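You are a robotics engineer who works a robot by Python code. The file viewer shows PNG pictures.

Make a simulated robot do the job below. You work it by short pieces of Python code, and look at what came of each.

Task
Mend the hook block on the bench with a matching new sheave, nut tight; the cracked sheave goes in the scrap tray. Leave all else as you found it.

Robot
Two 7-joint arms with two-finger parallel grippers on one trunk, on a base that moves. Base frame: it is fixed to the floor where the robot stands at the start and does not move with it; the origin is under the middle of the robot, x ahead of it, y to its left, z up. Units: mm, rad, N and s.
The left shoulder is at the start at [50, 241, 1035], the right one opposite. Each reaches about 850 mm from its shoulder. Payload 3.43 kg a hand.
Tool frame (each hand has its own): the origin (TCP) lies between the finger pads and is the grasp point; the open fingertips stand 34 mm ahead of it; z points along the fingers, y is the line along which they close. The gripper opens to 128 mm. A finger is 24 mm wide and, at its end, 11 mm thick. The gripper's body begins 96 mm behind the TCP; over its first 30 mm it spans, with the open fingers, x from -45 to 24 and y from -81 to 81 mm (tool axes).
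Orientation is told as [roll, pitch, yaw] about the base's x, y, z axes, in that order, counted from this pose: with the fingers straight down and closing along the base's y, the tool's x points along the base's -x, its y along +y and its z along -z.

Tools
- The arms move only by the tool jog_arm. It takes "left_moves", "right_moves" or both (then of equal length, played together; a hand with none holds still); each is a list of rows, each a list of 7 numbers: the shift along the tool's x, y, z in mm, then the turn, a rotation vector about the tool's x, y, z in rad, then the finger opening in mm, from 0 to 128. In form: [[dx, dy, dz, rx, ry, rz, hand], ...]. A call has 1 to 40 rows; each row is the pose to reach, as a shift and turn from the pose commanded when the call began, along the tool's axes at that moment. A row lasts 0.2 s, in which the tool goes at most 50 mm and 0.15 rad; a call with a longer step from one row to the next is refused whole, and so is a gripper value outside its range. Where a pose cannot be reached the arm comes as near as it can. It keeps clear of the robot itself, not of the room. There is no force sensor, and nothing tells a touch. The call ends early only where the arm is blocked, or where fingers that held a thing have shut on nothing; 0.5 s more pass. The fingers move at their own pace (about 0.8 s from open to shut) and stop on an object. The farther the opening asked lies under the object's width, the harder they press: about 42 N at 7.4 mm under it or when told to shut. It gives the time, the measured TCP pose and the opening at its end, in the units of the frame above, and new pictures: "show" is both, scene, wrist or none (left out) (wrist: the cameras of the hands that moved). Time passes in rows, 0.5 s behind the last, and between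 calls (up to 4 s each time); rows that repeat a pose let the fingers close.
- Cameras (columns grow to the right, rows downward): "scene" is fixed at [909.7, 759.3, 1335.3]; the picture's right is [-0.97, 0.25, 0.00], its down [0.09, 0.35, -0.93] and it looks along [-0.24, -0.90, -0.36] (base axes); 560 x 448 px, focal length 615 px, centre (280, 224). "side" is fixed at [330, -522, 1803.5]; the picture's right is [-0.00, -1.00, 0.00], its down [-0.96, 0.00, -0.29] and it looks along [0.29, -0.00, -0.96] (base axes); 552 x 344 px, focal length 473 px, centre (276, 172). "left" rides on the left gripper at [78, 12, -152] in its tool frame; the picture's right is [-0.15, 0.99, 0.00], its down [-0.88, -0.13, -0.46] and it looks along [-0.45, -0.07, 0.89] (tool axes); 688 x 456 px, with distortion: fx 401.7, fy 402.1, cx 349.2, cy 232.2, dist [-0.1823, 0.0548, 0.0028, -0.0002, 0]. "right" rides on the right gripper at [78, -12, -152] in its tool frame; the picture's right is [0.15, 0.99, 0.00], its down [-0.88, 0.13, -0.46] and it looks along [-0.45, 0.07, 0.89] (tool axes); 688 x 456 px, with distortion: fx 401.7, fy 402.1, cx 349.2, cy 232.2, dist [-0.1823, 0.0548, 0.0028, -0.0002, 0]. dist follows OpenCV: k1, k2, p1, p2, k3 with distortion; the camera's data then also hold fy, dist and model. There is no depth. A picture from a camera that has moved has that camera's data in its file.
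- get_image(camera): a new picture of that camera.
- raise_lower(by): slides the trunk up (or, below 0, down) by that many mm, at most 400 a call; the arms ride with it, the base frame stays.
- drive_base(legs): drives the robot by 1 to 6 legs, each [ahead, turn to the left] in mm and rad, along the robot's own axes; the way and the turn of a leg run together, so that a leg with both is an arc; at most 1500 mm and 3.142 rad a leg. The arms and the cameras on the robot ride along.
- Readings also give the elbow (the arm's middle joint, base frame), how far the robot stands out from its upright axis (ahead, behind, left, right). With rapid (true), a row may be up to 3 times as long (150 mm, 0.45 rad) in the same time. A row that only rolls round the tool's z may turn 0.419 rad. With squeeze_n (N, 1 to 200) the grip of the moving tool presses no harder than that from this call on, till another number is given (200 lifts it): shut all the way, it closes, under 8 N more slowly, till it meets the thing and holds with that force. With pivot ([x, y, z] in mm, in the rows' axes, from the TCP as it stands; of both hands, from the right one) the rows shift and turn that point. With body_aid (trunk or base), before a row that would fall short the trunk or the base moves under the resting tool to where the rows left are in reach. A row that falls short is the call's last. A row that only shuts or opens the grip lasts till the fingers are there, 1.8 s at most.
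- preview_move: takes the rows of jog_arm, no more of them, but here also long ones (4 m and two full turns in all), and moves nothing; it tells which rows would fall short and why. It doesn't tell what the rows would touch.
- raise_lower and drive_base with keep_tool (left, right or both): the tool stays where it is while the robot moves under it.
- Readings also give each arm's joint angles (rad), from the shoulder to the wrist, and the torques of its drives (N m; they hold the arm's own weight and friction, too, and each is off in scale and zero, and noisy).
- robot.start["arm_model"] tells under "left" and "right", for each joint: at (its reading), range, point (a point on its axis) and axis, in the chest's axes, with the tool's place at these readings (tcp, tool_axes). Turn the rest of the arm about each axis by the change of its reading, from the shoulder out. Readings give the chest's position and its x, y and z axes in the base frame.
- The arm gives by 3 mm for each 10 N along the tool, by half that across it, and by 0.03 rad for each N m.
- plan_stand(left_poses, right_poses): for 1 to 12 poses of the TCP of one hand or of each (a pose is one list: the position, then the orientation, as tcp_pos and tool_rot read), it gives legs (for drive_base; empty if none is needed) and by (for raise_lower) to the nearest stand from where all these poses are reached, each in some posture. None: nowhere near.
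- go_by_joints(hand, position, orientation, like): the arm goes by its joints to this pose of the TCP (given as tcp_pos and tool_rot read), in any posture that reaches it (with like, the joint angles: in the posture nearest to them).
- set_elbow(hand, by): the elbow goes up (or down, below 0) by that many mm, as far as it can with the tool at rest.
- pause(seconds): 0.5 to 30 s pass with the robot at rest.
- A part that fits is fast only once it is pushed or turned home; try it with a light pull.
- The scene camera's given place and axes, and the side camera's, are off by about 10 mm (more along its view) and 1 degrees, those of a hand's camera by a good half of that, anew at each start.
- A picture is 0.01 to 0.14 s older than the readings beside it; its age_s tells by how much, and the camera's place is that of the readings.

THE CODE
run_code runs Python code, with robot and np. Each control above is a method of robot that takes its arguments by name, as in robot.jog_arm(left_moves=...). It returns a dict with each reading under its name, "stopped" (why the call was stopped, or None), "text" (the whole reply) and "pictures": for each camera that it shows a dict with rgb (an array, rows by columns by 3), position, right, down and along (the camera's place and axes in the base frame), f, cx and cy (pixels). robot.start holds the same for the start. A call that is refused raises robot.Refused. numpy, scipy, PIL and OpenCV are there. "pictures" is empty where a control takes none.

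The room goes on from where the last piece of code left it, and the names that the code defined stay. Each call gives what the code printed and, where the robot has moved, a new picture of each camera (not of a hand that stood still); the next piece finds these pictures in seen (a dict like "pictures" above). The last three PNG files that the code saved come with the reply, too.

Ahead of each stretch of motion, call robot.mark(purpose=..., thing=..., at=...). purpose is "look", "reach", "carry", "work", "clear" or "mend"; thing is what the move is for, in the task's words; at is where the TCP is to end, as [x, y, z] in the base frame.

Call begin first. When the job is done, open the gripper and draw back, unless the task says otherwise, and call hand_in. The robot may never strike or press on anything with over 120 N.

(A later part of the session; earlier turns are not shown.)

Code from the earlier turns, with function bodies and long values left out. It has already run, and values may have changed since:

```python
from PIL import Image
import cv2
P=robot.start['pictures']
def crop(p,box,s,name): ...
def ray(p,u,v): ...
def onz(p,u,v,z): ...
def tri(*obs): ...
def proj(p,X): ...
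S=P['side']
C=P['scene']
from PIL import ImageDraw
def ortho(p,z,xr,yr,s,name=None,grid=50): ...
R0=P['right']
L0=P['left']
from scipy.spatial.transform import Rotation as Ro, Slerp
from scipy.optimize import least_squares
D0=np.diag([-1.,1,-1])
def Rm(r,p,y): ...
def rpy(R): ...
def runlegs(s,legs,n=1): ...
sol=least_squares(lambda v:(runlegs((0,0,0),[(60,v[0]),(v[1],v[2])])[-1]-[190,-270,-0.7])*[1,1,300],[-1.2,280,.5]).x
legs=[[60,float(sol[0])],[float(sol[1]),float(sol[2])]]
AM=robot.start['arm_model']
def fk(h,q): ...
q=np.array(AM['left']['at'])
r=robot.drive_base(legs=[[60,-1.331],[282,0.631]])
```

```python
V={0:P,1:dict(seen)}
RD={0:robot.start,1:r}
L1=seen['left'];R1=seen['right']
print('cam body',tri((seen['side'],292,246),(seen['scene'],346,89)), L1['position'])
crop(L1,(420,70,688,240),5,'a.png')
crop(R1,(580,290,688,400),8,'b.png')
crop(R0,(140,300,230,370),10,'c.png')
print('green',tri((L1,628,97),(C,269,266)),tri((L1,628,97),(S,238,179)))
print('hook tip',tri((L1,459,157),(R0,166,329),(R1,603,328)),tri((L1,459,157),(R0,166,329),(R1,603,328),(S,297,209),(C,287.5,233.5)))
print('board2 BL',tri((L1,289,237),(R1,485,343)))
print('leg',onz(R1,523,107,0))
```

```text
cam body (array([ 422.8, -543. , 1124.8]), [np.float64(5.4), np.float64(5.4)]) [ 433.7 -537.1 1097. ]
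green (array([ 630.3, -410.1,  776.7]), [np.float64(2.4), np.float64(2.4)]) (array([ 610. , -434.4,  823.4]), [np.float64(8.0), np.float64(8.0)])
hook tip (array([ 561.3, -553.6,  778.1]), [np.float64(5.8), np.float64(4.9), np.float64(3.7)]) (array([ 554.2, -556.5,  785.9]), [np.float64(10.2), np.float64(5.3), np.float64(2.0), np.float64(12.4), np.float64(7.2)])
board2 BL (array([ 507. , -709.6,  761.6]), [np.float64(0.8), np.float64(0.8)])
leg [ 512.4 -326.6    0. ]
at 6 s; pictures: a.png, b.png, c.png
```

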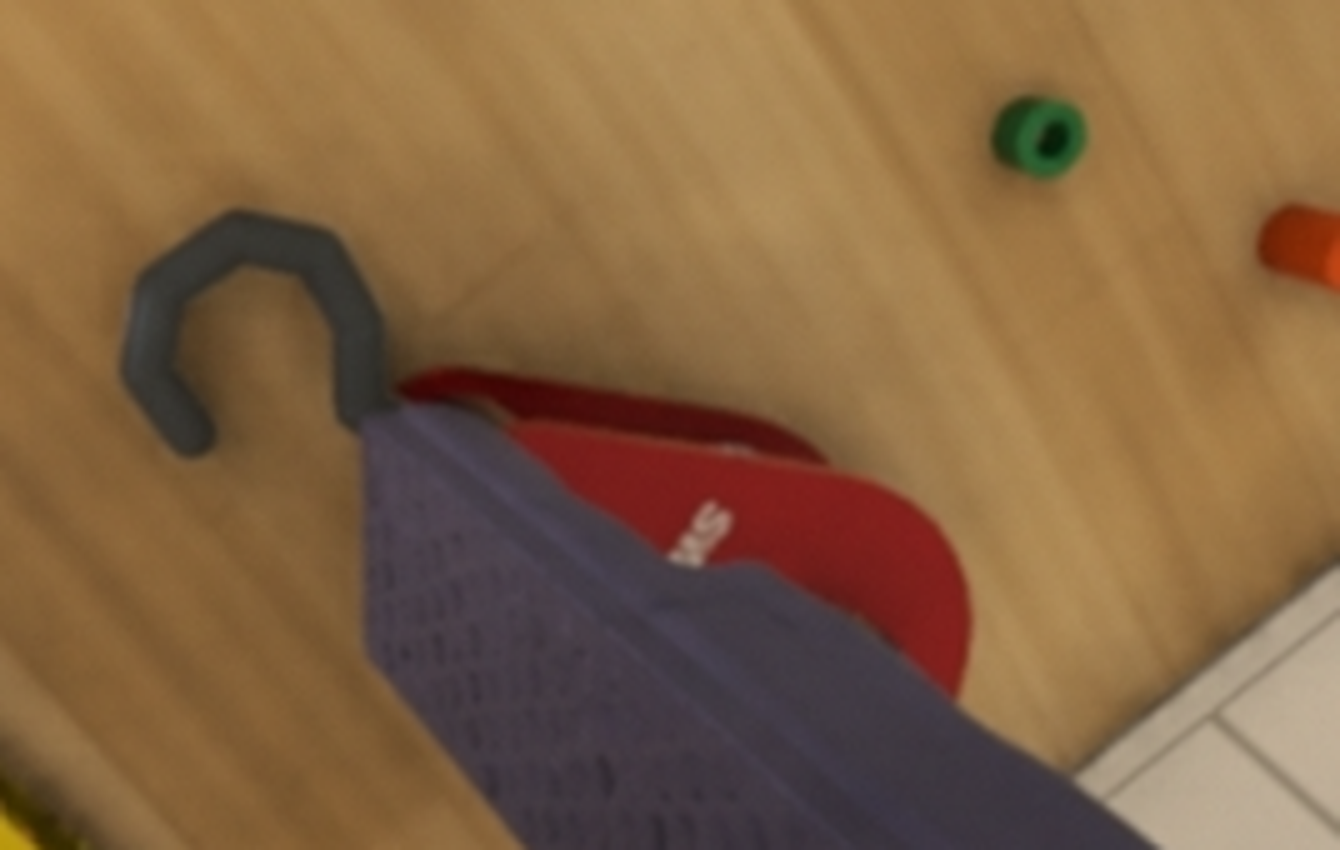

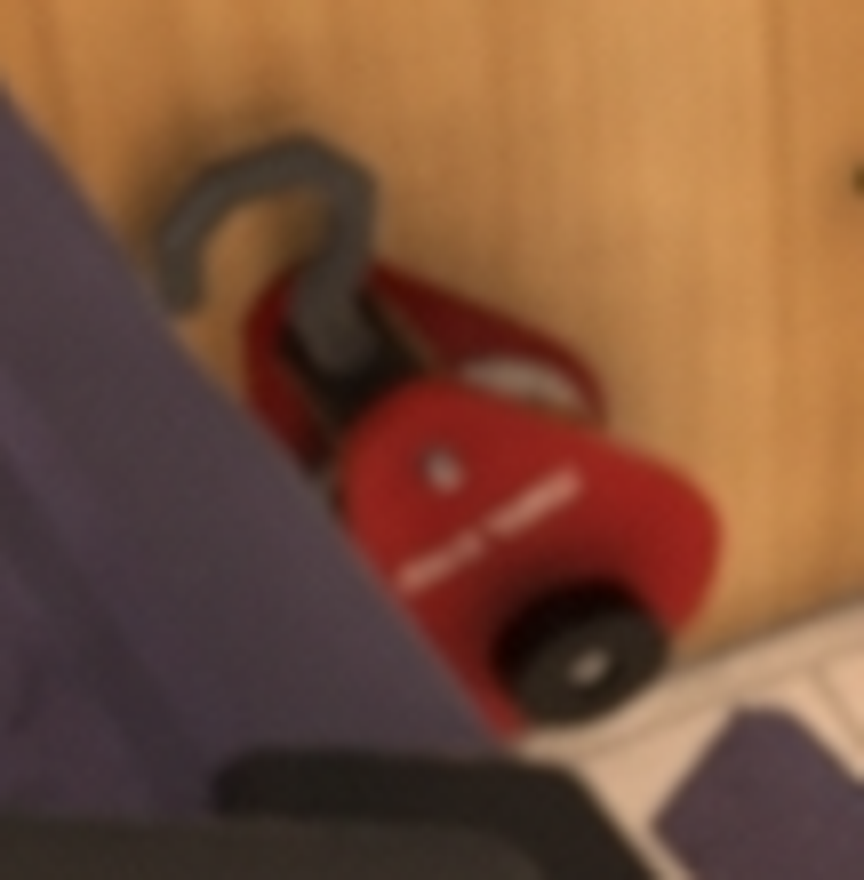

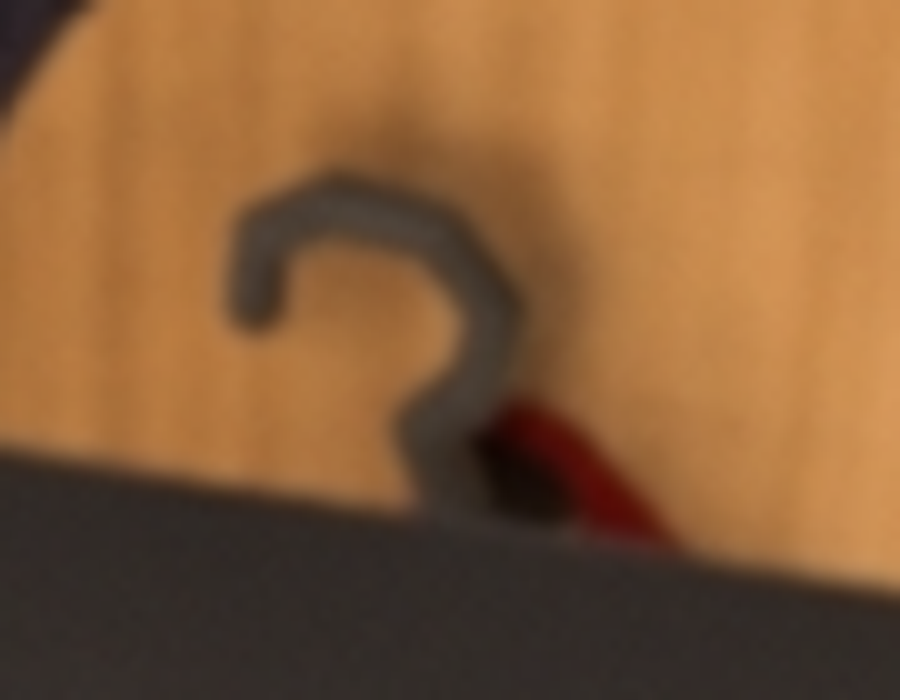

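```python
for n,uv in dict(tip=(458,157),v1=(450,144),v2=(452,129),v3=(468,117.5),v4=(483.5,121),v5=(491.5,137),v6=(492,151)).items(): print(n,onz(L1,*uv,782))
print('nut',onz(R1,653.5,373,815),onz(R1,635,349,806))
CMD={}
def sync(r,hands=('left','right')):
    for h in hands:
        g=CMD[h][2] if h in CMD else 128
        CMD[h]=[np.array(r[h+'_tcp_pos'],float),Rm(*r[h+'_tool_rot']),g]
sync(r)
def path(h,wps,v=40,w=0.12,blend=2,ease=True):
    """wps: (pos,R,gap[,v]) ; returns list of poses, corners rounded"""
    p,R,g=CMD[h];Ps=[p];Rs=[R];Gs=[g];T=[0.]
    for wp in wps:
        p2=Ps[-1] if wp[0] is None else np.array(wp[0],float);R2=Rs[-1] if wp[1] is None else wp[1];g2=Gs[-1] if wp[2] is None else wp[2]
        vv=wp[3] if len(wp)>3 else v
        T.append(T[-1]+max(np.linalg.norm(p2-Ps[-1])/vv,Ro.from_matrix(Rs[-1].T@R2).magnitude()/w,0.3))
        Ps.append(p2);Rs.append(R2);Gs.append(g2)
    T=np.array(T);Ps=np.array(Ps);sl=Slerp(T,Ro.from_matrix(np.array(Rs)))
    n=int(np.ceil(T[-1]+blend-1e-6));out=[]
    for t in np.linspace(0,T[-1]+blend,n+1)[1:]:
        ts=np.clip(np.linspace(t-blend,t,15),0,T[-1])
        out.append([np.array([np.interp(ts,T,Ps[:,k]).mean() for k in range(3)]),sl(ts).mean().as_matrix(),float(np.interp(ts,T,Gs).mean())])
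    return out
def rows(h,poses):
    p,R,g=CMD[h]
    return [[*map(float,R.T@(a-p)),*map(float,Ro.from_matrix(R.T@b).as_rotvec()),float(np.clip(c,0,128))] for a,b,c in poses]
LOG=[]
def go(left=None,right=None,preview=False,show='none',quiet=False,**kw):
    global r
    d={h:list(x) for h,x in (('left',left),('right',right)) if x}
    n=max(len(x) for x in d.values())
    for h in d: d[h]+= [d[h][-1]]*(n-len(d[h]))
    a={h+'_moves':rows(h,d[h]) for h in d}
    if preview:
        print(n,'rows',robot.preview_move(**a)['text']);return
    r=robot.jog_arm(**a,show=show,**kw)
    for h in d: CMD[h]=list(d[h][-1])
    LOG.append((r,{h:[np.copy(x) for x in CMD[h]] for h in CMD}))
    if r['stopped']: print('STOPPED',r['text'])
    if not quiet: rep(r,d.keys())
    return r
def rep(r,hands=('left','right')):
    for h in hands:
        e=Ro.from_matrix(Rm(*r[h+'_tool_rot'])@CMD[h][1].T).as_rotvec()
        print(h,'t',r['time_s'],'pos',r[h+'_tcp_pos'],'rot',r[h+'_tool_rot'],'err',np.array(r[h+'_tcp_pos'])-CMD[h][0],(e*1000).round(0),'gap',r[h+'_finger_gap'],'\n  q',r[h+'_joint angles'],'tq',r[h+'_joint torques'],'elbow',r[h+'_elbow'],'chest',r['chest position'])
Rhook=Rm(0,-np.radians(55),-0.09)
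tipH=np.array([558,-540,777.])
pre=tipH-Rhook[:,2]*(34+70)
pl=path('left',[([648,-512,905],Rm(0,0,-1.3),70)])
pr=path('right',[([330,-600,900],Rm(0,-0.7,-0.2),100),(pre,Rhook,80)])
print(pre,len(pl),len(pr))
go(pl,pr,preview=True)
```

```text
tip [ 560.9 -548.5  782. ]
v1 [ 547.9 -545.5  782. ]
v2 [ 540.2 -535.9  782. ]
v3 [ 543.  -520.7  782. ]
v4 [ 554.3 -513.9  782. ]
v5 [ 569.  -518.1  782. ]
v6 [ 578.3 -525.6  782. ]
nut [ 654.7 -517.4  815. ] [ 599.4 -530.8  806. ]
[ 473.2 -532.3  836.7] 7 14
14 rows right hand would fall short: row 5, 6, 7, 8, 9, 10, 11, 12, 13, 14 (row 5: joint 4 at its end (1 is at the shoulder); short by 10.0 mm and 0.035 rad; the last pose is in reach with the trunk moved by 50.0 mm; with body_aid the robot looks for a place from which the rows are in reach)
at 6 s; pictures: scene, side
```

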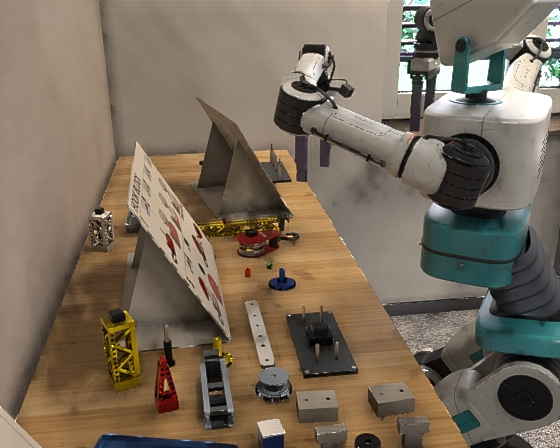

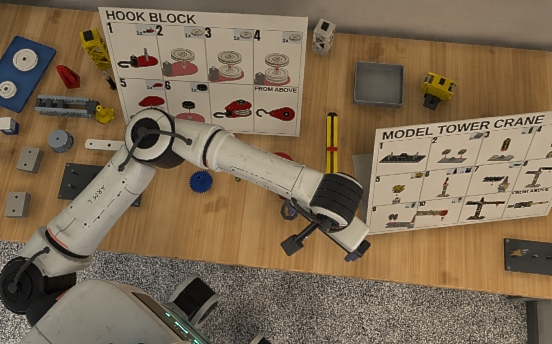

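```python
Rhook=Rm(0,-np.radians(52),-0.23)
tipP=np.array([535,-526,818.])
pre=tipP-Rhook[:,2]*34
pl=path('left',[([650,-510,905],Rm(0,0,-1.3),70)],v=25)
pr=path('right',[([390,-620,915],Rm(0,-0.5,-0.35),100),(pre,Rhook,80)])
print(pre,len(pl),len(pr))
go(pl,pr,preview=True)
```

```text
[ 508.9 -519.9  838.9] 10 14
14 rows right hand would fall short: row 12, 13, 14 (row 12: joint 1, 2, 4 at its end (1 is at the shoulder); short by 37.0 mm and 0.087 rad; another posture of the arm reaches the last pose; with body_aid the robot looks for a place from which the rows are in reach)
at 6 s; pictures: scene, side
```

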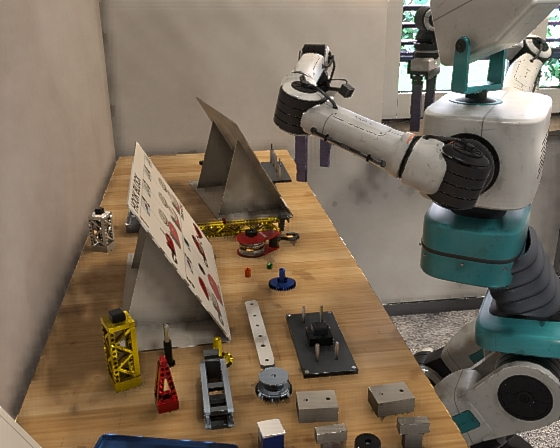

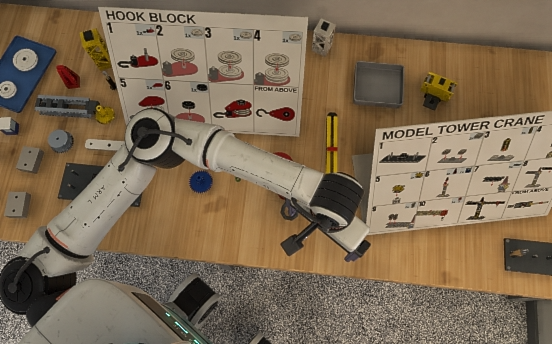

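```python
def chest(r): 
    return np.array(r['chest position'])-[0,0,0.5],np.array(r['chest axes']).T
def ik(h,p,R,q0,ch,ez=None):
    c,A=ch;lo,hi=np.array(AM[h]['range']).T
    def f(q):
        t,Rq,pts=fk(h,q)
        e=[*(A@t+c-p),*(300*Ro.from_matrix((A@Rq).T@R).as_rotvec())]
        e+=list(0.05*(q-q0))
        if ez is not None: e.append(0.05*((A@pts[3]+c)[2]-ez))
        return e
    s=least_squares(f,np.clip(q0,lo+1e-3,hi-1e-3),bounds=(lo,hi))
    pts=fk(h,s.x)[2]@A.T+c
    return s.x,np.linalg.norm(s.fun[:6]),pts
ch=chest(r)
print(ch[1]@fk('right',r['right_joint angles'])[0]+ch[0])
tipH=np.array([566,-533,777.])
for nm,p in (('pre',pre),('grasp',tipH-34*Rhook[:,2])):
    q=np.array(r['right_joint angles'])
    for ez in [1200,1150,1100,1050,1000,950,900,850,800]:
        q,e,pts=ik('right',p,Rhook,q,ch,ez);print(nm,ez,q.round(2).tolist(),round(e,1),pts[3],pts[5])
```

```text
[ 153.3 -711.  1019.1]
pre 1200 [-1.15, 2.57, 1.05, 2.47, -2.58, 1.01, -1.34] 55.2 [ 160.8 -767.1 1135.9] [ 304.  -536.4 1006.9]
pre 1150 [-1.15, 2.57, 1.05, 2.47, -2.58, 1.01, -1.34] 55.2 [ 160.8 -767.1 1135.9] [ 304.  -536.4 1006.9]
pre 1100 [-1.15, 2.57, 1.05, 2.47, -2.58, 1.01, -1.34] 55.2 [ 160.8 -767.1 1135.9] [ 304.  -536.4 1006.9]
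pre 1050 [-1.15, 2.57, 1.05, 2.47, -2.58, 1.01, -1.34] 55.2 [ 160.8 -767.1 1135.9] [ 304.  -536.4 1006.9]
pre 1000 [-1.15, 2.57, 1.05, 2.47, -2.58, 1.01, -1.34] 55.2 [ 160.8 -767.1 1135.9] [ 304.  -536.4 1006.8]
pre 950 [-1.15, 2.57, 1.05, 2.47, -2.58, 1.01, -1.34] 55.2 [ 160.8 -767.1 1135.9] [ 304.  -536.4 1006.8]
pre 900 [-1.15, 2.57, 1.05, 2.47, -2.59, 1.01, -1.34] 55.2 [ 160.8 -767.1 1135.9] [ 304.  -536.4 1006.8]
pre 850 [-1.15, 2.57, 1.05, 2.47, -2.59, 1.01, -1.34] 55.2 [ 160.8 -767.1 1135.9] [ 304.  -536.4 1006.8]
pre 800 [-1.15, 2.57, 1.05, 2.47, -2.59, 1.01, -1.34] 55.2 [ 160.8 -767.1 1135.9] [ 304.  -536.4 1006.8]
grasp 1200 [-1.15, 2.57, 0.93, 2.37, -2.69, 0.86, -1.31] 80.7 [ 160.2 -768.1 1133.8] [ 320.2 -563.3  982.6]
grasp 1150 [-1.15, 2.57, 0.93, 2.37, -2.69, 0.86, -1.31] 80.7 [ 160.2 -768.1 1133.8] [ 320.2 -563.3  982.6]
grasp 1100 [-1.15, 2.57, 0.93, 2.37, -2.69, 0.86, -1.31] 80.7 [ 160.2 -768.1 1133.8] [ 320.2 -563.3  982.6]
grasp 1050 [-1.15, 2.57, 0.93, 2.37, -2.69, 0.86, -1.31] 80.7 [ 160.2 -768.1 1133.8] [ 320.2 -563.3  982.6]
grasp 1000 [-1.15, 2.57, 0.93, 2.37, -2.69, 0.86, -1.31] 80.7 [ 160.2 -768.1 1133.8] [ 320.2 -563.3  982.6]
grasp 950 [-1.15, 2.57, 0.93, 2.37, -2.69, 0.86, -1.31] 80.7 [ 160.2 -768.1 1133.8] [ 320.1 -563.3  982.6]
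grasp 900 [-1.15, 2.57, 0.93, 2.37, -2.69, 0.86, -1.31] 80.7 [ 160.2 -768.1 1133.8] [ 320.1 -563.3  982.6]
grasp 850 [-1.15, 2.57, 0.93, 2.37, -2.69, 0.86, -1.31] 80.7 [ 160.2 -768.1 1133.8] [ 320.1 -563.3  982.5]
grasp 800 [-1.15, 2.57, 0.93, 2.37, -2.69, 0.86, -1.31] 80.7 [ 160.2 -768.1 1133.8] [ 320.1 -563.3  982.5]
at 6 s; pictures: none, as the robot has not moved
```

```python
for nm,p in (('pre',pre),('grasp',tipH-34*Rhook[:,2])):
    q=np.array([1.,1.0,0,2.3,-0.5,1.0,-2.])
    for ez in [1100,1050,1000,950,900,850,800]:
        q,e,pts=ik('right',p,Rhook,q,ch,ez);print(nm,ez,q.round(2).tolist(),round(e,1),pts[3],pts[5])
for via in [([330,-700,860],Rm(0,-0.7,-0.5),100),([280,-720,850],Rm(0,-0.5,-0.6),100),([400,-640,850],Rm(0,-0.8,-0.45),100),([400,-580,900],Rm(0,-0.2,-0.4),100),([450,-560,880],Rm(0,-0.3,-0.3),100)]:
    pr=path('right',[via,(pre,Rhook,80)])
    go(pl,pr,preview=True)
```

```text
pre 1100 [1.81, 0.33, -1.98, 2.39, -2.6, 1.32, -1.27] 0.0 [ 238.9 -740.3 1100. ] [ 327.9 -477.5  984.3]
pre 1050 [1.64, 0.39, -1.84, 2.39, -2.63, 1.41, -1.43] 0.0 [ 229.5 -753.9 1050. ] [ 327.9 -477.5  984.3]
pre 1000 [1.46, 0.42, -1.69, 2.39, -2.67, 1.49, -1.58] 0.0 [ 219.7 -757.6 1000. ] [ 327.9 -477.5  984.3]
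pre 950 [1.27, 0.43, -1.54, 2.39, -2.73, 1.56, -1.74] 0.0 [ 209.5 -751.7  950. ] [ 327.9 -477.5  984.3]
pre 900 [1.08, 0.41, -1.38, 2.39, -2.8, 1.63, -1.91] 0.0 [ 199.  -735.7  900. ] [ 327.9 -477.5  984.3]
pre 850 [0.93, 0.38, -1.26, 2.38, -2.86, 1.68, -2.05] 0.1 [ 190.9 -716.2  863.3] [ 327.9 -477.6  984.4]
pre 800 [0.92, 0.37, -1.26, 2.38, -2.86, 1.68, -2.06] 0.5 [ 190.6 -715.5  862.1] [ 328.  -477.8  984.7]
grasp 1100 [1.82, 0.23, -2.13, 2.24, -2.7, 1.19, -1.17] 0.0 [ 263.  -722.5 1100. ] [ 358.9 -484.5  943.3]
grasp 1050 [1.65, 0.32, -1.99, 2.24, -2.72, 1.27, -1.35] 0.0 [ 247.3 -742.4 1050. ] [ 358.9 -484.5  943.3]
grasp 1000 [1.47, 0.38, -1.83, 2.24, -2.76, 1.35, -1.53] 0.0 [ 231.4 -750.8 1000. ] [ 358.9 -484.5  943.3]
grasp 950 [1.28, 0.41, -1.67, 2.24, -2.81, 1.41, -1.7] 0.0 [ 215.4 -748.6  950. ] [ 358.9 -484.5  943.3]
grasp 900 [1.1, 0.41, -1.51, 2.24, -2.86, 1.46, -1.86] 0.1 [ 200.8 -737.3  904.7] [ 358.9 -484.5  943.3]
grasp 850 [1.09, 0.41, -1.5, 2.24, -2.86, 1.46, -1.87] 0.6 [ 200.  -736.4  902.4] [ 359.2 -484.8  943.8]
grasp 800 [1.08, 0.41, -1.49, 2.24, -2.86, 1.47, -1.88] 1.1 [ 199.3 -735.6  900.1] [ 359.4 -485.   944.3]
15 rows right hand would fall short: row 5, 6, 7, 8, 9, 10, 11, 12, 13, 14, 15 (row 5: joint 4 at its end (1 is at the shoulder); short by 9.0 mm and 0.035 rad; another posture of the arm reaches the last pose; with body_aid the robot looks for a place from which the rows are in reach)
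15 rows right hand would fall short: row 6, 7, 8, 9, 10, 11, 12, 13, 14, 15 (row 6: joint 4 at its end (1 is at the shoulder); short by 37.0 mm and 0.105 rad; another posture of the arm reaches the last pose; with body_aid the robot looks for a place from which the rows are in reach)
14 rows right hand would fall short: row 5, 6, 7, 8, 9, 10, 11, 12, 13, 14 (row 5: joint 4 at its end (1 is at the shoulder); short by 6.0 mm and 0.017 rad; another posture of the arm reaches the last pose; with body_aid the robot looks for a place from which the rows are in reach)
16 rows right hand would fall short: row 12, 13, 14, 15, 16 (row 12: joint 1, 2 at its end (1 is at the shoulder); short by 24.0 mm and 0.122 rad; another posture of the arm reaches the last pose; with body_aid the robot looks for a place from which the rows are in reach)
17 rows right hand would fall short: row 11, 12, 13, 14, 15, 16, 17 (row 11: joint 1, 2 at its end (1 is at the shoulder); short by 26.0 mm and 0.07 rad; another posture of the arm reaches the last pose; with body_aid the robot looks for a place from which the rows are in reach)
at 6 s; pictures: scene, side
```

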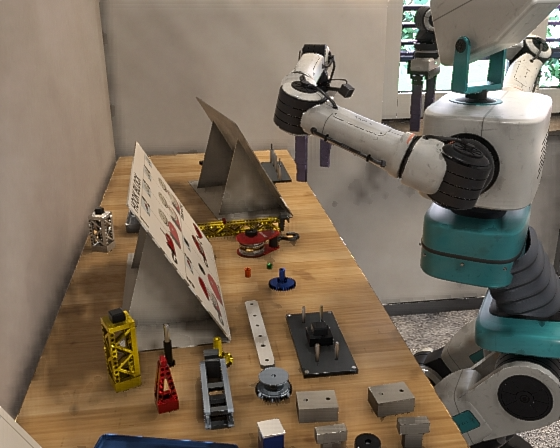

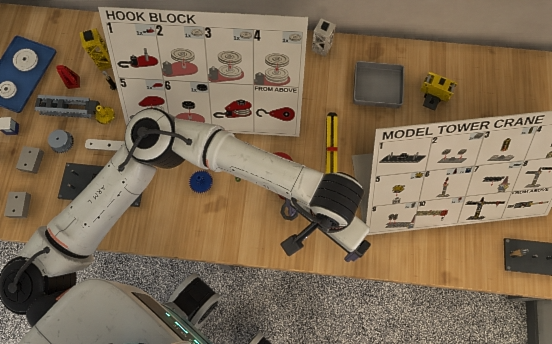

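```python
tipP=np.array([532,-525,828.]);pre=tipP-Rhook[:,2]*34
qa=np.array(r['right_joint angles'])
for ez in (1050,1100):
    qb,e,pts=ik('right',pre,Rhook,np.array([1.64,0.39,-1.84,2.39,-2.63,1.41,-1.43]),ch,ez);print(qb.round(2).tolist())
    for s in np.linspace(0,1,11):
        t,Rq,pts=fk('right',qa+(qb-qa)*s);t=ch[1]@t+ch[0];Rq=ch[1]@Rq
        print(round(s,1),t,'tips',t+Rq@[0,-75,34],t+Rq@[0,75,34],'elbow',ch[1]@pts[3]+ch[0])
```

```text
[1.64, 0.4, -1.8, 2.4, -2.6, 1.43, -1.45]
0.0 [ 153.3 -711.  1019.1] tips [ 104.6 -768.1  985.1] [ 202.  -654.   985.1] elbow [-130.8 -688.8 1159.6]
0.1 [ 162.3 -739.6  978.8] tips [ 109.3 -789.7  940.6] [ 220.6 -689.5  949.2] elbow [-136.5 -706.2 1111.4]
0.2 [ 185.6 -756.3  937.4] tips [ 131.1 -801.7  895.6] [ 249.6 -711.3  911.9] elbow [-127.2 -725.1 1065.5]
0.3 [ 222.7 -760.7  900.3] tips [ 168.8 -804.3  855.9] [ 289.8 -718.5  878. ] elbow [-103.9 -744.3 1025.7]
0.4 [ 270.4 -752.7  871.5] tips [ 219.  -797.6  825.6] [ 338.6 -711.   851.7] elbow [ -68.4 -762.3  995. ]
0.5 [ 323.9 -732.8  853.1] tips [ 276.9 -782.   806.7] [ 391.7 -689.7  835. ] elbow [ -23.6 -777.3  975.7]
0.6 [ 377.5 -702.   844.7] tips [ 337.2 -757.6  799.2] [ 443.6 -655.8  828. ] elbow [  27.4 -787.7  968.8]
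0.7 [ 426.1 -662.   844.1] tips [ 394.9 -725.1  801.3] [ 489.1 -611.5  828.2] elbow [  81.1 -791.8  974.3]
0.8 [ 465.3 -615.4  847.5] tips [ 445.7 -685.9  809.6] [ 523.6 -559.6  831.5] elbow [ 134.2 -788.2  991.1]
0.9 [ 492.2 -566.1  850.5] tips [ 486.3 -642.3  819.9] [ 544.  -504.5  833. ] elbow [ 183.6 -776.1 1017.2]
1.0 [ 505.9 -518.9  848.9] tips [ 514.9 -598.   828. ] [ 549.1 -452.   828. ] elbow [ 227.1 -755.3 1050. ]
[1.81, 0.35, -1.94, 2.4, -2.57, 1.33, -1.3]
0.0 [ 153.3 -711.  1019.1] tips [ 104.6 -768.1  985.1] [ 202.  -654.   985.1] elbow [-130.8 -688.8 1159.6]
0.1 [ 164.8 -738.9  979.2] tips [ 111.7 -788.   939.8] [ 224.3 -689.5  950.9] elbow [-137.1 -706.2 1109.5]
0.2 [ 192.3 -754.3  939. ] tips [ 138.  -797.8  894.9] [ 258.2 -710.5  916.1] elbow [-126.6 -726.  1062.6]
0.3 [ 234.6 -756.3  904.3] tips [ 181.4 -797.5  856.7] [ 303.7 -715.6  885.7] elbow [-100.4 -746.5 1023.4]
0.4 [ 287.2 -744.8  879. ] tips [ 237.  -787.2  829.3] [ 357.3 -704.6  863.8] elbow [ -61.2 -765.9  995.6]
0.5 [ 343.7 -720.6  864.6] tips [ 298.4 -767.3  814.1] [ 413.3 -678.6  851.7] elbow [ -12.5 -781.9  981.5]
0.6 [ 397.6 -685.5  859.4] tips [ 359.3 -739.   809.8] [ 465.2 -639.9  848. ] elbow [  41.6 -792.1  982.1]
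0.7 [ 443.4 -642.6  859.6] tips [ 414.3 -704.1  813.2] [ 507.4 -592.   848.7] elbow [  96.9 -794.5  996.8]
0.8 [ 477.3 -596.5  860.5] tips [ 459.6 -665.9  819.9] [ 536.1 -540.1  848.7] elbow [ 149.5 -787.6 1023.4]
0.9 [ 497.9 -553.   857.8] tips [ 493.2 -628.7  825.8] [ 549.7 -490.8  842.8] elbow [ 196.2 -770.5 1059.1]
1.0 [ 505.9 -518.9  848.9] tips [ 514.9 -598.   828. ] [ 549.1 -452.   828. ] elbow [ 234.7 -743.1 1100. ]
at 6 s; pictures: none, as the robot has not moved
```

```python
robot.mark(purpose="reach",thing="nut",at=[650,-510,905])
go(left=pl)
robot.mark(purpose="reach",thing="hook of the hook block",at=pre.tolist())
r=robot.go_by_joints(hand='right',position=pre.tolist(),orientation=rpy(Rhook).tolist(),like=qb.tolist())
CMD['right']=[pre.copy(),Rhook.copy(),128]
print(r['stopped']);rep(r)
```

```text
left t 8.4 pos [651.0, -509.4, 903.3] rot [-0.003, -0.002, -1.297] err [ 1.   0.6 -1.7] [-3.  2.  3.] gap 69.5 
  q [1.73, 0.45, -1.47, 1.443, -1.445, 1.752, -2.721] tq [19.63, 1.08, 7.15, 0.96, 0.16, 0.01, 0.14] elbow [674.6, -214.3, 1082.8] chest [189.1, -271.8, 1035.9]
None
left t 12.6 pos [650.8, -509.6, 903.2] rot [-0.003, -0.002, -1.297] err [ 0.8  0.4 -1.8] [-3.  2.  3.] gap 69.5 
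  q [1.733, 0.45, -1.477, 1.443, -1.442, 1.749, -2.721] tq [19.6, 1.36, 7.49, 0.74, 0.17, 0.1, 0.03] elbow [678.4, -216.4, 1083.8] chest [189.1, -271.9, 1035.7]
right t 12.6 pos [506.6, -519.6, 847.4] rot [0.004, -0.911, -0.238] err [ 0.7 -0.7 -1.5] [ 2. -4. -5.] gap 127.8 
  q [1.803, 0.349, -1.932, 2.402, -2.574, 1.342, -1.3] tq [11.5, 0.49, 5.15, -0.13, -0.76, 0.34, 0.04] elbow [234.5, -742.3, 1097.4] chest [189.1, -271.9, 1035.7]
at 13 s; pictures: scene, right, left, side
```

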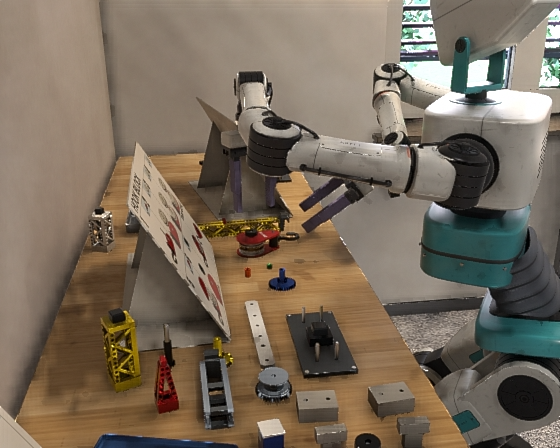

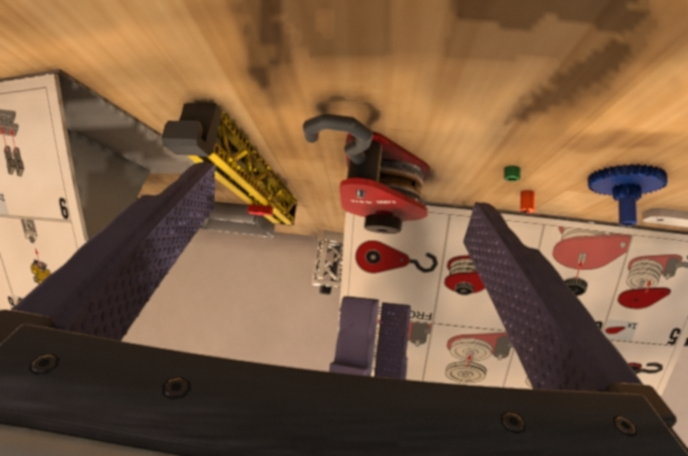

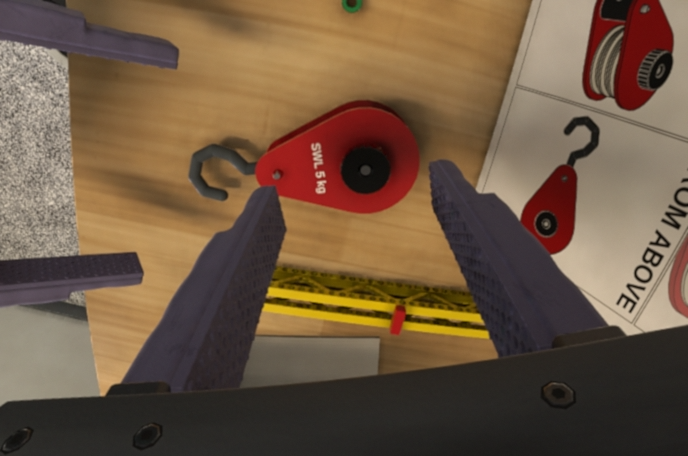

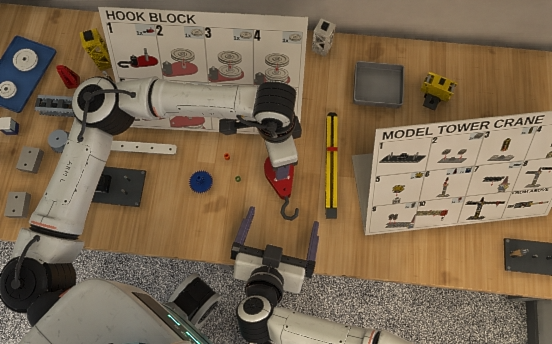

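```python
V[2]=dict(seen);RD[2]=r
def zoom(p,c,half=20,s=10,gam=0.75,step=5):
    a=p['rgb'] if isinstance(p,dict) else p
    hx,hy=(half,half) if np.isscalar(half) else half
    x0,y0=c[0]-hx,c[1]-hy
    M=np.array([[1/s,0,x0],[0,1/s,y0]])
    b=cv2.warpAffine(a,M,(int(2*hx*s),int(2*hy*s)),flags=cv2.INTER_CUBIC|cv2.WARP_INVERSE_MAP)
    im=Image.fromarray((255*(b/255.)**gam).astype('u1'));d=ImageDraw.Draw(im,'RGBA')
    for x in range(int(np.ceil(x0/step)*step),int(x0+2*hx),step):
        if x%(2*step)==0: d.text(((x-x0)*s-8,0),str(x),fill=(0,255,255,255))
        for y in range(int(np.ceil(y0/step)*step),int(y0+2*hy),step):
            u,v=(x-x0)*s,(y-y0)*s;d.rectangle([u-.5,v-.5,u+.5,v+.5],fill=(0,255,255,200))
    for y in range(int(np.ceil(y0/step)*step),int(y0+2*hy),step):
        if y%(2*step)==0: d.text((0,(y-y0)*s-5),str(y),fill=(0,255,255,255))
    im.info['o']=(x0,y0,s)
    return im
def sheet(ims,name,cols=3):
    w=max(i.width for i in ims)+4;h=max(i.height for i in ims)+4
    o=Image.new('RGB',(w*min(cols,len(ims)),h*((len(ims)+cols-1)//cols)))
    for k,i in enumerate(ims): o.paste(i,(k%cols*w,k//cols*h))
    o.save(name)
def marks(im,uvs,col=(0,255,0,255),line=False):
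    x0,y0,s=im.info['o'];d=ImageDraw.Draw(im,'RGBA');q=[((u-x0)*s,(v-y0)*s) for u,v in uvs]
    if line: d.line(q,fill=col)
    else:
        for u,v in q: d.line([u-4,v,u+4,v],fill=col);d.line([u,v-4,u,v+4],fill=col)
    return im
L2=seen['left'];R2=seen['right']
def pose(r,h): return np.array(r[h+'_tcp_pos']),Rm(*r[h+'_tool_rot'])
def tips(r,h):
    p,R=pose(r,h);g=r[h+'_finger_gap']/2
    return np.array([p+R@[x,sy*(g+t),34] for sy in(-1,1) for t in (0,11) for x in (-12,12)])
al=np.vstack([tips(r,'left'),tips(r,'right')])
sheet([marks(zoom(L2,c,32,7),proj(L2,al)) for c in [(272,210),(440,185),(165,55),(130,268)]]+[marks(zoom(L1,c,32,7),proj(L1,tips(RD[1],'left'))) for c in [(215,218),(503,178)]],'a.png')
sheet([marks(zoom(R2,c,42,6),proj(R2,al)) for c in [(205,185),(480,222),(375,305)]],'b.png')
sheet([zoom(L2,(305,160),(125,65),6,step=10),zoom(R2,(365,172),(80,65),6,step=10)],'c.png',1)
```

```text
at 13 s; pictures: a.png, b.png, c.png
```

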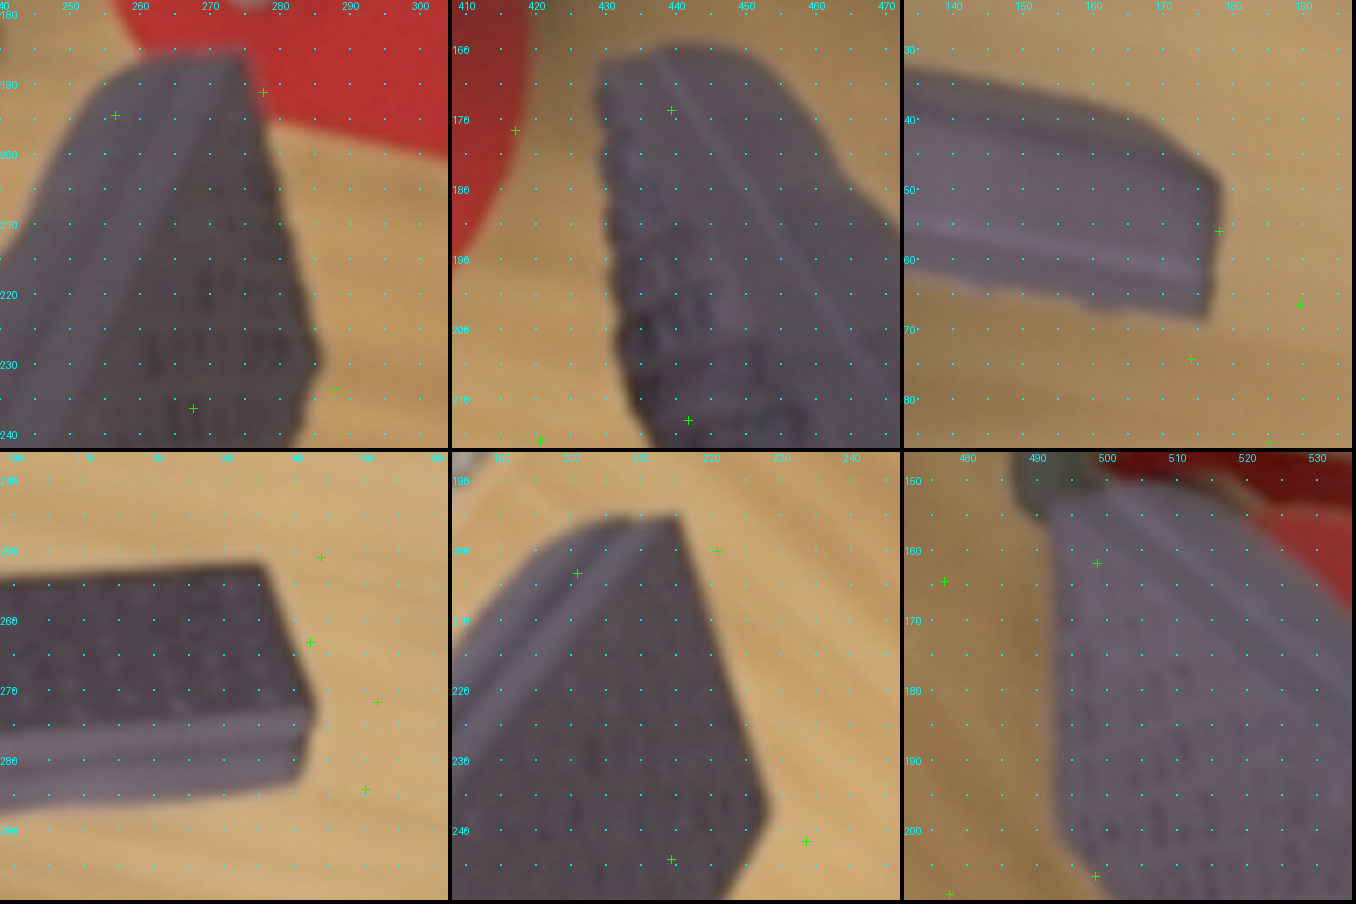

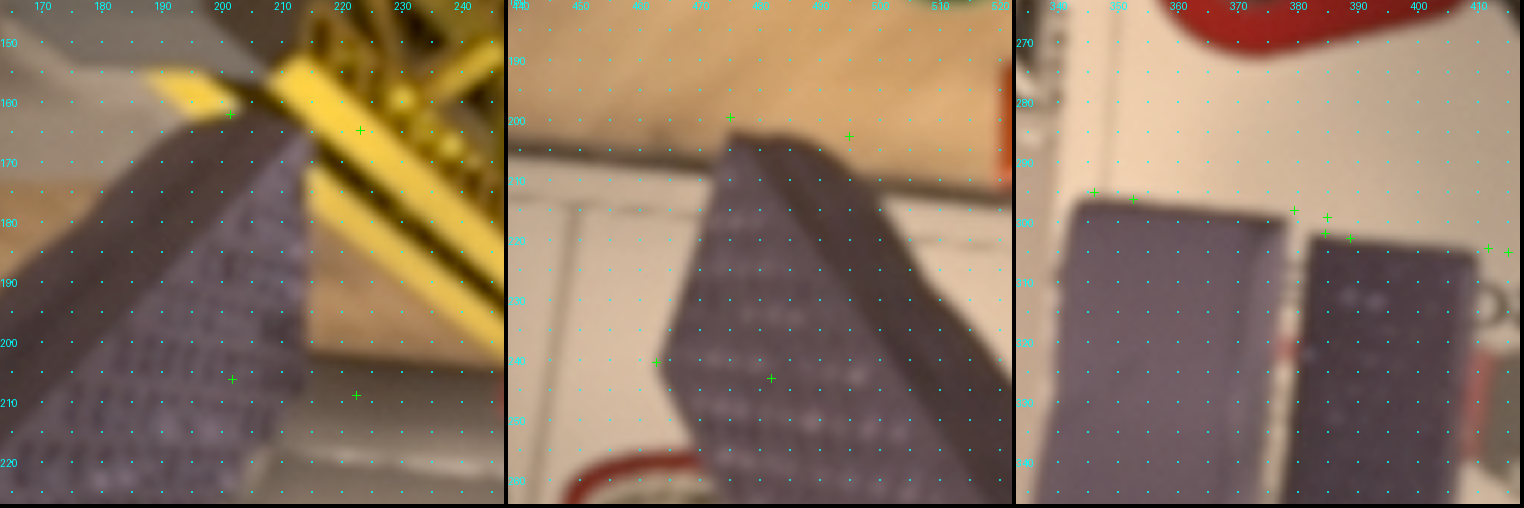

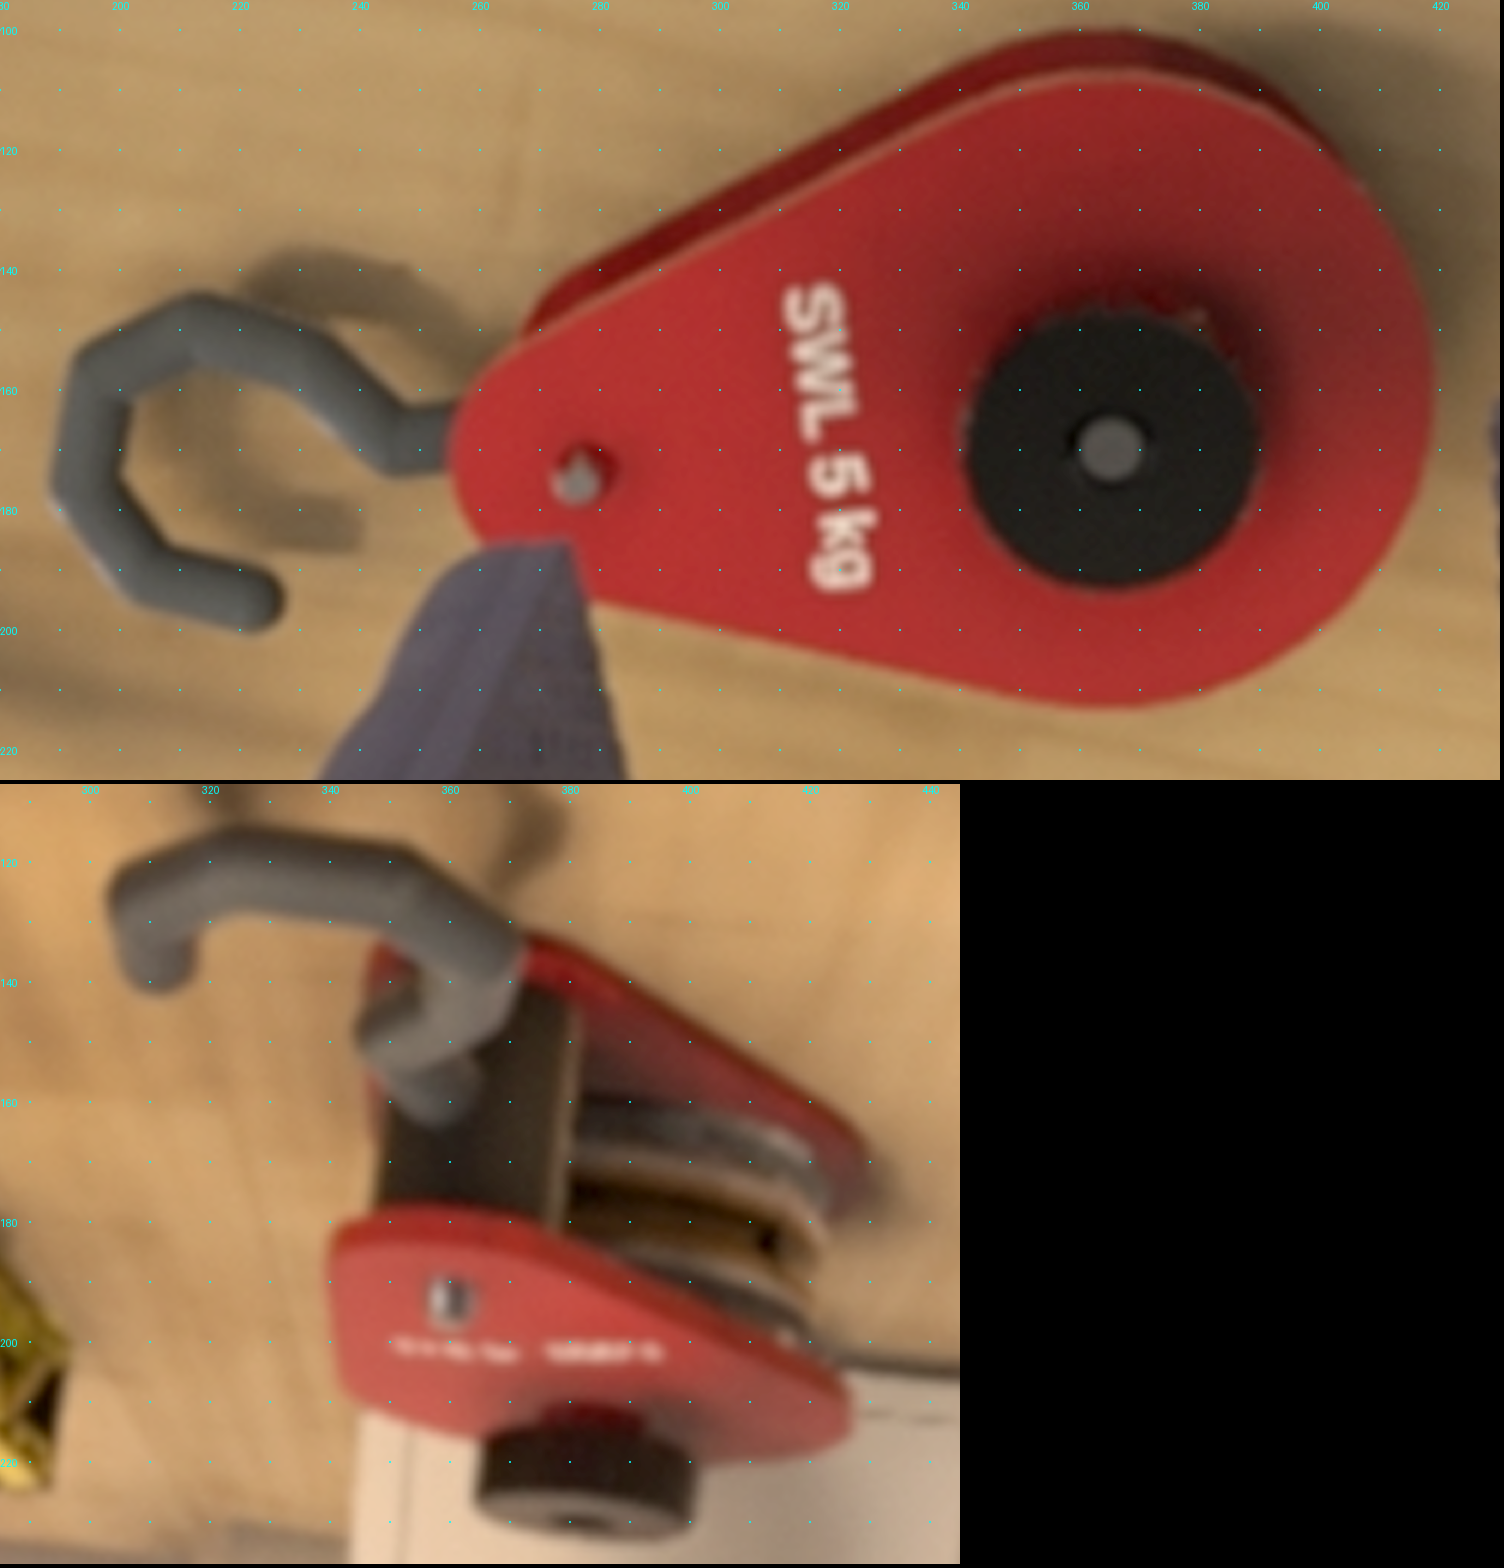

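```python
def camR(p):
    M=np.stack([p['right'],p['down'],p['along']],1);U,_,W=np.linalg.svd(M);return U@W
def nomR(s):
    al=np.array([-78,-12*s,152.+2]);al=np.array([-0.452,-0.067*s,0.8895]);al/=np.linalg.norm(al)
    ri=np.array([-0.147*s,0.989,0]);ri-=al*(ri@al);ri/=np.linalg.norm(ri)
    return np.stack([ri,np.cross(al,ri),al],1)
NOM={'left':(np.array([78,12,-152.]),nomR(1)),'right':(np.array([78,-12,-152.]),nomR(-1)),'scene':(C['position'],camR(C)),'side':(S['position'],camR(S))}
INT={'left':L0,'right':R0,'scene':C,'side':S}
def pix(c,X):
    p=INT[c];X=np.asarray(X);a,b=X[...,0]/X[...,2],X[...,1]/X[...,2]
    if 'dist' in p:
        k1,k2,p1,p2,k3=p['dist'];r2=a*a+b*b;f=1+k1*r2+k2*r2*r2
        a,b=a*f+2*p1*a*b+p2*(r2+2*a*a),b*f+p1*(r2+2*b*b)+2*p2*a*b
    return np.stack([a*p['f']+p['cx'],b*p.get('fy',p['f'])+p['cy']],-1)
def tcp_from_cam(p,h):
    R=camR(p)@NOM[h][1].T;return p['position']-R@NOM[h][0],R
for k in RD:
    for h in('left','right'):
        a,A=tcp_from_cam(V[k][h],h);b,B=pose(RD[k],h);c,Cc=chest(RD[k]);t,Rq,_=fk(h,RD[k][h+'_joint angles'])
        print(k,h,a-b,Ro.from_matrix(A@B.T).as_rotvec()*1000,'fk',Cc@t+c-b,Ro.from_matrix(Cc@Rq@B.T).as_rotvec()*1000)
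OBS=[]
def ob(name,*lst,sg=0.7):
    for k,c,u,v in lst: OBS.append((name,k,{'L':'left','R':'right','S':'side','C':'scene'}[c],u,v,sg))
# finger corners: (hand, side, x sign)
ob(('left',-1,1),(1,'L',215.4,194.8),(2,'L',274.8,185.2),sg=.5)
ob(('left',-1,-1),(1,'L',228.7,238),(2,'L',286.6,230))
ob(('left',1,1),(1,'L',492,153.7),(2,'L',428.5,161.7),(2,'R',410,305),sg=.5)
ob(('left',1,-1),(1,'L',492.5,200),(2,'R',382,302.3))
ob(('left',-1,1),(2,'R',378.5,299.3))
ob(('right',-1,1),(2,'R',214.5,164.5),(2,'L',135.3,251.7))
ob(('right',-1,-1),(2,'R',214,208.5),(2,'L',143.2,272))
ob(('right',1,1),(2,'R',475,201.7),sg=.5)
ob(('right',1,-1),(2,'R',462.7,242),(2,'L',176.5,69))
ob('htip',(2,'L',222,194.7),(2,'R',311.5,136),(1,'L',458,156.8),(0,'R',165.5,329.5),(0,'S',296.8,209.5))
ob('v1',(2,'L',204.8,190.8),(2,'R',309.5,126.5),(1,'L',449.6,143.4))
ob('v2',(2,'L',193.8,176.8),(2,'R',324.5,121),(1,'L',451.6,128.6))
ob('v3',(2,'L',197.3,158),(2,'R',351,124),(1,'L',467.8,117.1))
ob('v4',(2,'L',213.3,149.5),(2,'R',366,135),(1,'L',483.1,120.6))
ob('pin2',(2,'L',276,175.3),(2,'R',360,196),(1,'R',635.2,349.5),(0,'S',284.2,188))
ob('nut',(2,'L',365.3,170.1),(2,'R',382,229),(1,'R',653.2,373.2),(0,'S',278.6,164.1),(0,'C',250.9,230.6))
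ob('green',(1,'L',629.6,97.3),(2,'R',512,178),(2,'L',352.5,2),(0,'S',237.8,178.1),(0,'C',269,264),sg=1)
ob('b2',(1,'L',289,237),(1,'R',485,343),(2,'R',57,72),(0,'S',365,235),(0,'C',292,215),sg=1.5)
ob('tc',(0,'S',139,206),(0,'C',333,311),(0,'L',236,287),sg=1.5)
ob('tc2',(0,'S',58,198),(0,'C',357,369),(0,'L',432,280),sg=1.5)
CAL={};PT={};TP={}
def tcp_meas(k,h):
    b,B=pose(RD[k],h)
    if h in V[k]:
        a,A=tcp_from_cam(V[k][h],h);return (a+b)/2,Ro.from_matrix([A,B]).mean().as_matrix()
    return b,B
def bundle(verbose=True):
    cams=list(NOM);names=sorted({o[0] for o in OBS if isinstance(o[0],str)})
    vs=sorted({(o[1],o[2]) for o in OBS if o[2] in('left','right')}|{(o[1],o[0][0]) for o in OBS if not isinstance(o[0],str)})
    T0={v:tcp_meas(*v) for v in vs}
    X0=[PT[n] if n in PT else tri(*[(V[o[1]][o[2]],o[3],o[4]) for o in OBS if o[0]==n])[0] for n in names]
    n0=27+6*len(vs)
    def un(x):
        cal={c:(NOM[c][0]+x[6*i:6*i+3],NOM[c][1]@Ro.from_rotvec(x[6*i+3:6*i+6]/1000).as_matrix()) for i,c in enumerate(cams)}
        tp={v:(T0[v][0]+x[27+6*i:30+6*i],Ro.from_rotvec(x[30+6*i:33+6*i]/1000).as_matrix()@T0[v][1]) for i,v in enumerate(vs)}
        return cal,tp,dict(zip(names,x[n0:].reshape(-1,3))),x[24:27]
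    sg=np.array([4,4,4,9,9,9]*2+[12,12,12,17,17,17]*2+[1,1.5,.4]+[.5,.5,.5,1.5,1.5,1.5]*len(vs))
    def f(x):
        cal,tp,pt,fg=un(x);e=[]
        for n,k,c,u,v,s in OBS:
            if isinstance(n,str): X=pt[n]
            else:
                p,R=tp[(k,n[0])];X=p+R@[n[2]*(12+fg[0]),n[1]*(RD[k][n[0]+'_finger_gap']/2+fg[1]),34+fg[2]]
            if c in('left','right'): p,R=tp[(k,c)];X=R.T@(X-p)
            e+=list((pix(c,cal[c][1].T@(X-cal[c][0]))-[u,v])/s)
        return np.r_[e,x[:n0]/sg]
    s=least_squares(f,np.r_[np.zeros(n0),np.ravel(X0)],loss='soft_l1',f_scale=2)
    cal,tp,pt,fg=un(s.x);CAL.update(cal);PT.update(pt);TP.update(tp)
    sd=np.sqrt(np.diag(np.linalg.inv(s.jac.T@s.jac)))
    if verbose:
        for i,c in enumerate(cams): print(c,s.x[6*i:6*i+6],sd[6*i:6*i+6])
        print('finger',fg,'cost',s.cost,len(OBS))
        for i,n in enumerate(names): print(n,pt[n],sd[n0+3*i:n0+3*i+3])
        for o,e in zip(OBS,s.fun[:2*len(OBS)].reshape(-1,2)):
            if abs(e).max()>2: print('big',o,e)
bundle()
```

```text
0 left [ 0.2  1.1 -1.2] [ 0.7 -0.3 -1. ] fk [2.2 1.5 0.6] [-1.9  0.5  0.7]
0 right [ 0.9  2.2 -2.1] [1.6 0.3 2.2] fk [1.5 1.2 0.7] [ 1.9 -0.6  0.2]
1 left [-0.5 -0.5 -1.9] [-2.3  1.7 -0.6] fk [ 0.1 -1.  -0.6] [-1.6  1.3 -0.5]
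1 right [-1.8  1.1 -0.3] [ 1.4  0.1 -0.4] fk [-0.2 -0.6  0.5] [-0.8 -0.7 -0.9]
2 left [-0.9  0.2 -0.1] [ 1.9  1.6 -0.6] fk [ 0.5 -1.2  0.7] [ 0.7  0.7 -0.2]
2 right [-0.9  1.  -0.3] [1.9 0.1 0.7] fk [-0.2  0.5  1.1] [0.7 0.1 2.4]
left [-8.6 -4.2 12.1  4.7 -1.6  8.8] [0.8 0.7 0.9 4.  3.5 1.7]
right [ 1.1  3.8  3.4 -5.4 -3.5 -5.7] [0.5 0.5 0.9 2.8 2.  1.8]
scene [ 1.5 10.8 -1.4 -2.7 -9.7  6.2] [ 9.5  8.1 10.2  6.7  6.3 13.4]
side [ -3.9  -1.4  17.5   2.  -13.8   1.4] [10.   9.5  7.4  9.5  8.8  5.8]
finger [-0.3  0.9 -0.1] cost 26.22238060179297 59
b2 [ 506.6 -708.6  762.2] [1.3 1.4 1.4]
green [ 638.8 -418.8  767. ] [0.8 0.7 0.9]
htip [ 561.  -555.6  778. ] [0.6 0.5 0.7]
nut [ 658.1 -515.2  811.4] [0.6 0.6 0.8]
pin2 [ 603.3 -528.1  801.6] [0.6 0.5 0.7]
tc [ 571.  -191.7  763.5] [2.4 2.1 3.6]
tc2 [592.5  -1.9 763.9] [3.  1.7 4.1]
v1 [ 548.1 -553.5  778. ] [0.6 0.5 0.7]
v2 [ 540.6 -543.4  778. ] [0.6 0.5 0.7]
v3 [ 543.6 -528.9  777.8] [0.6 0.5 0.7]
v4 [ 555.1 -521.9  778.4] [0.6 0.5 0.7]
big (('left', 1, 1), 2, 'right', 410, 305, 0.5) [-2.8 -0.1]
at 13 s; pictures: none, as the robot has not moved
```

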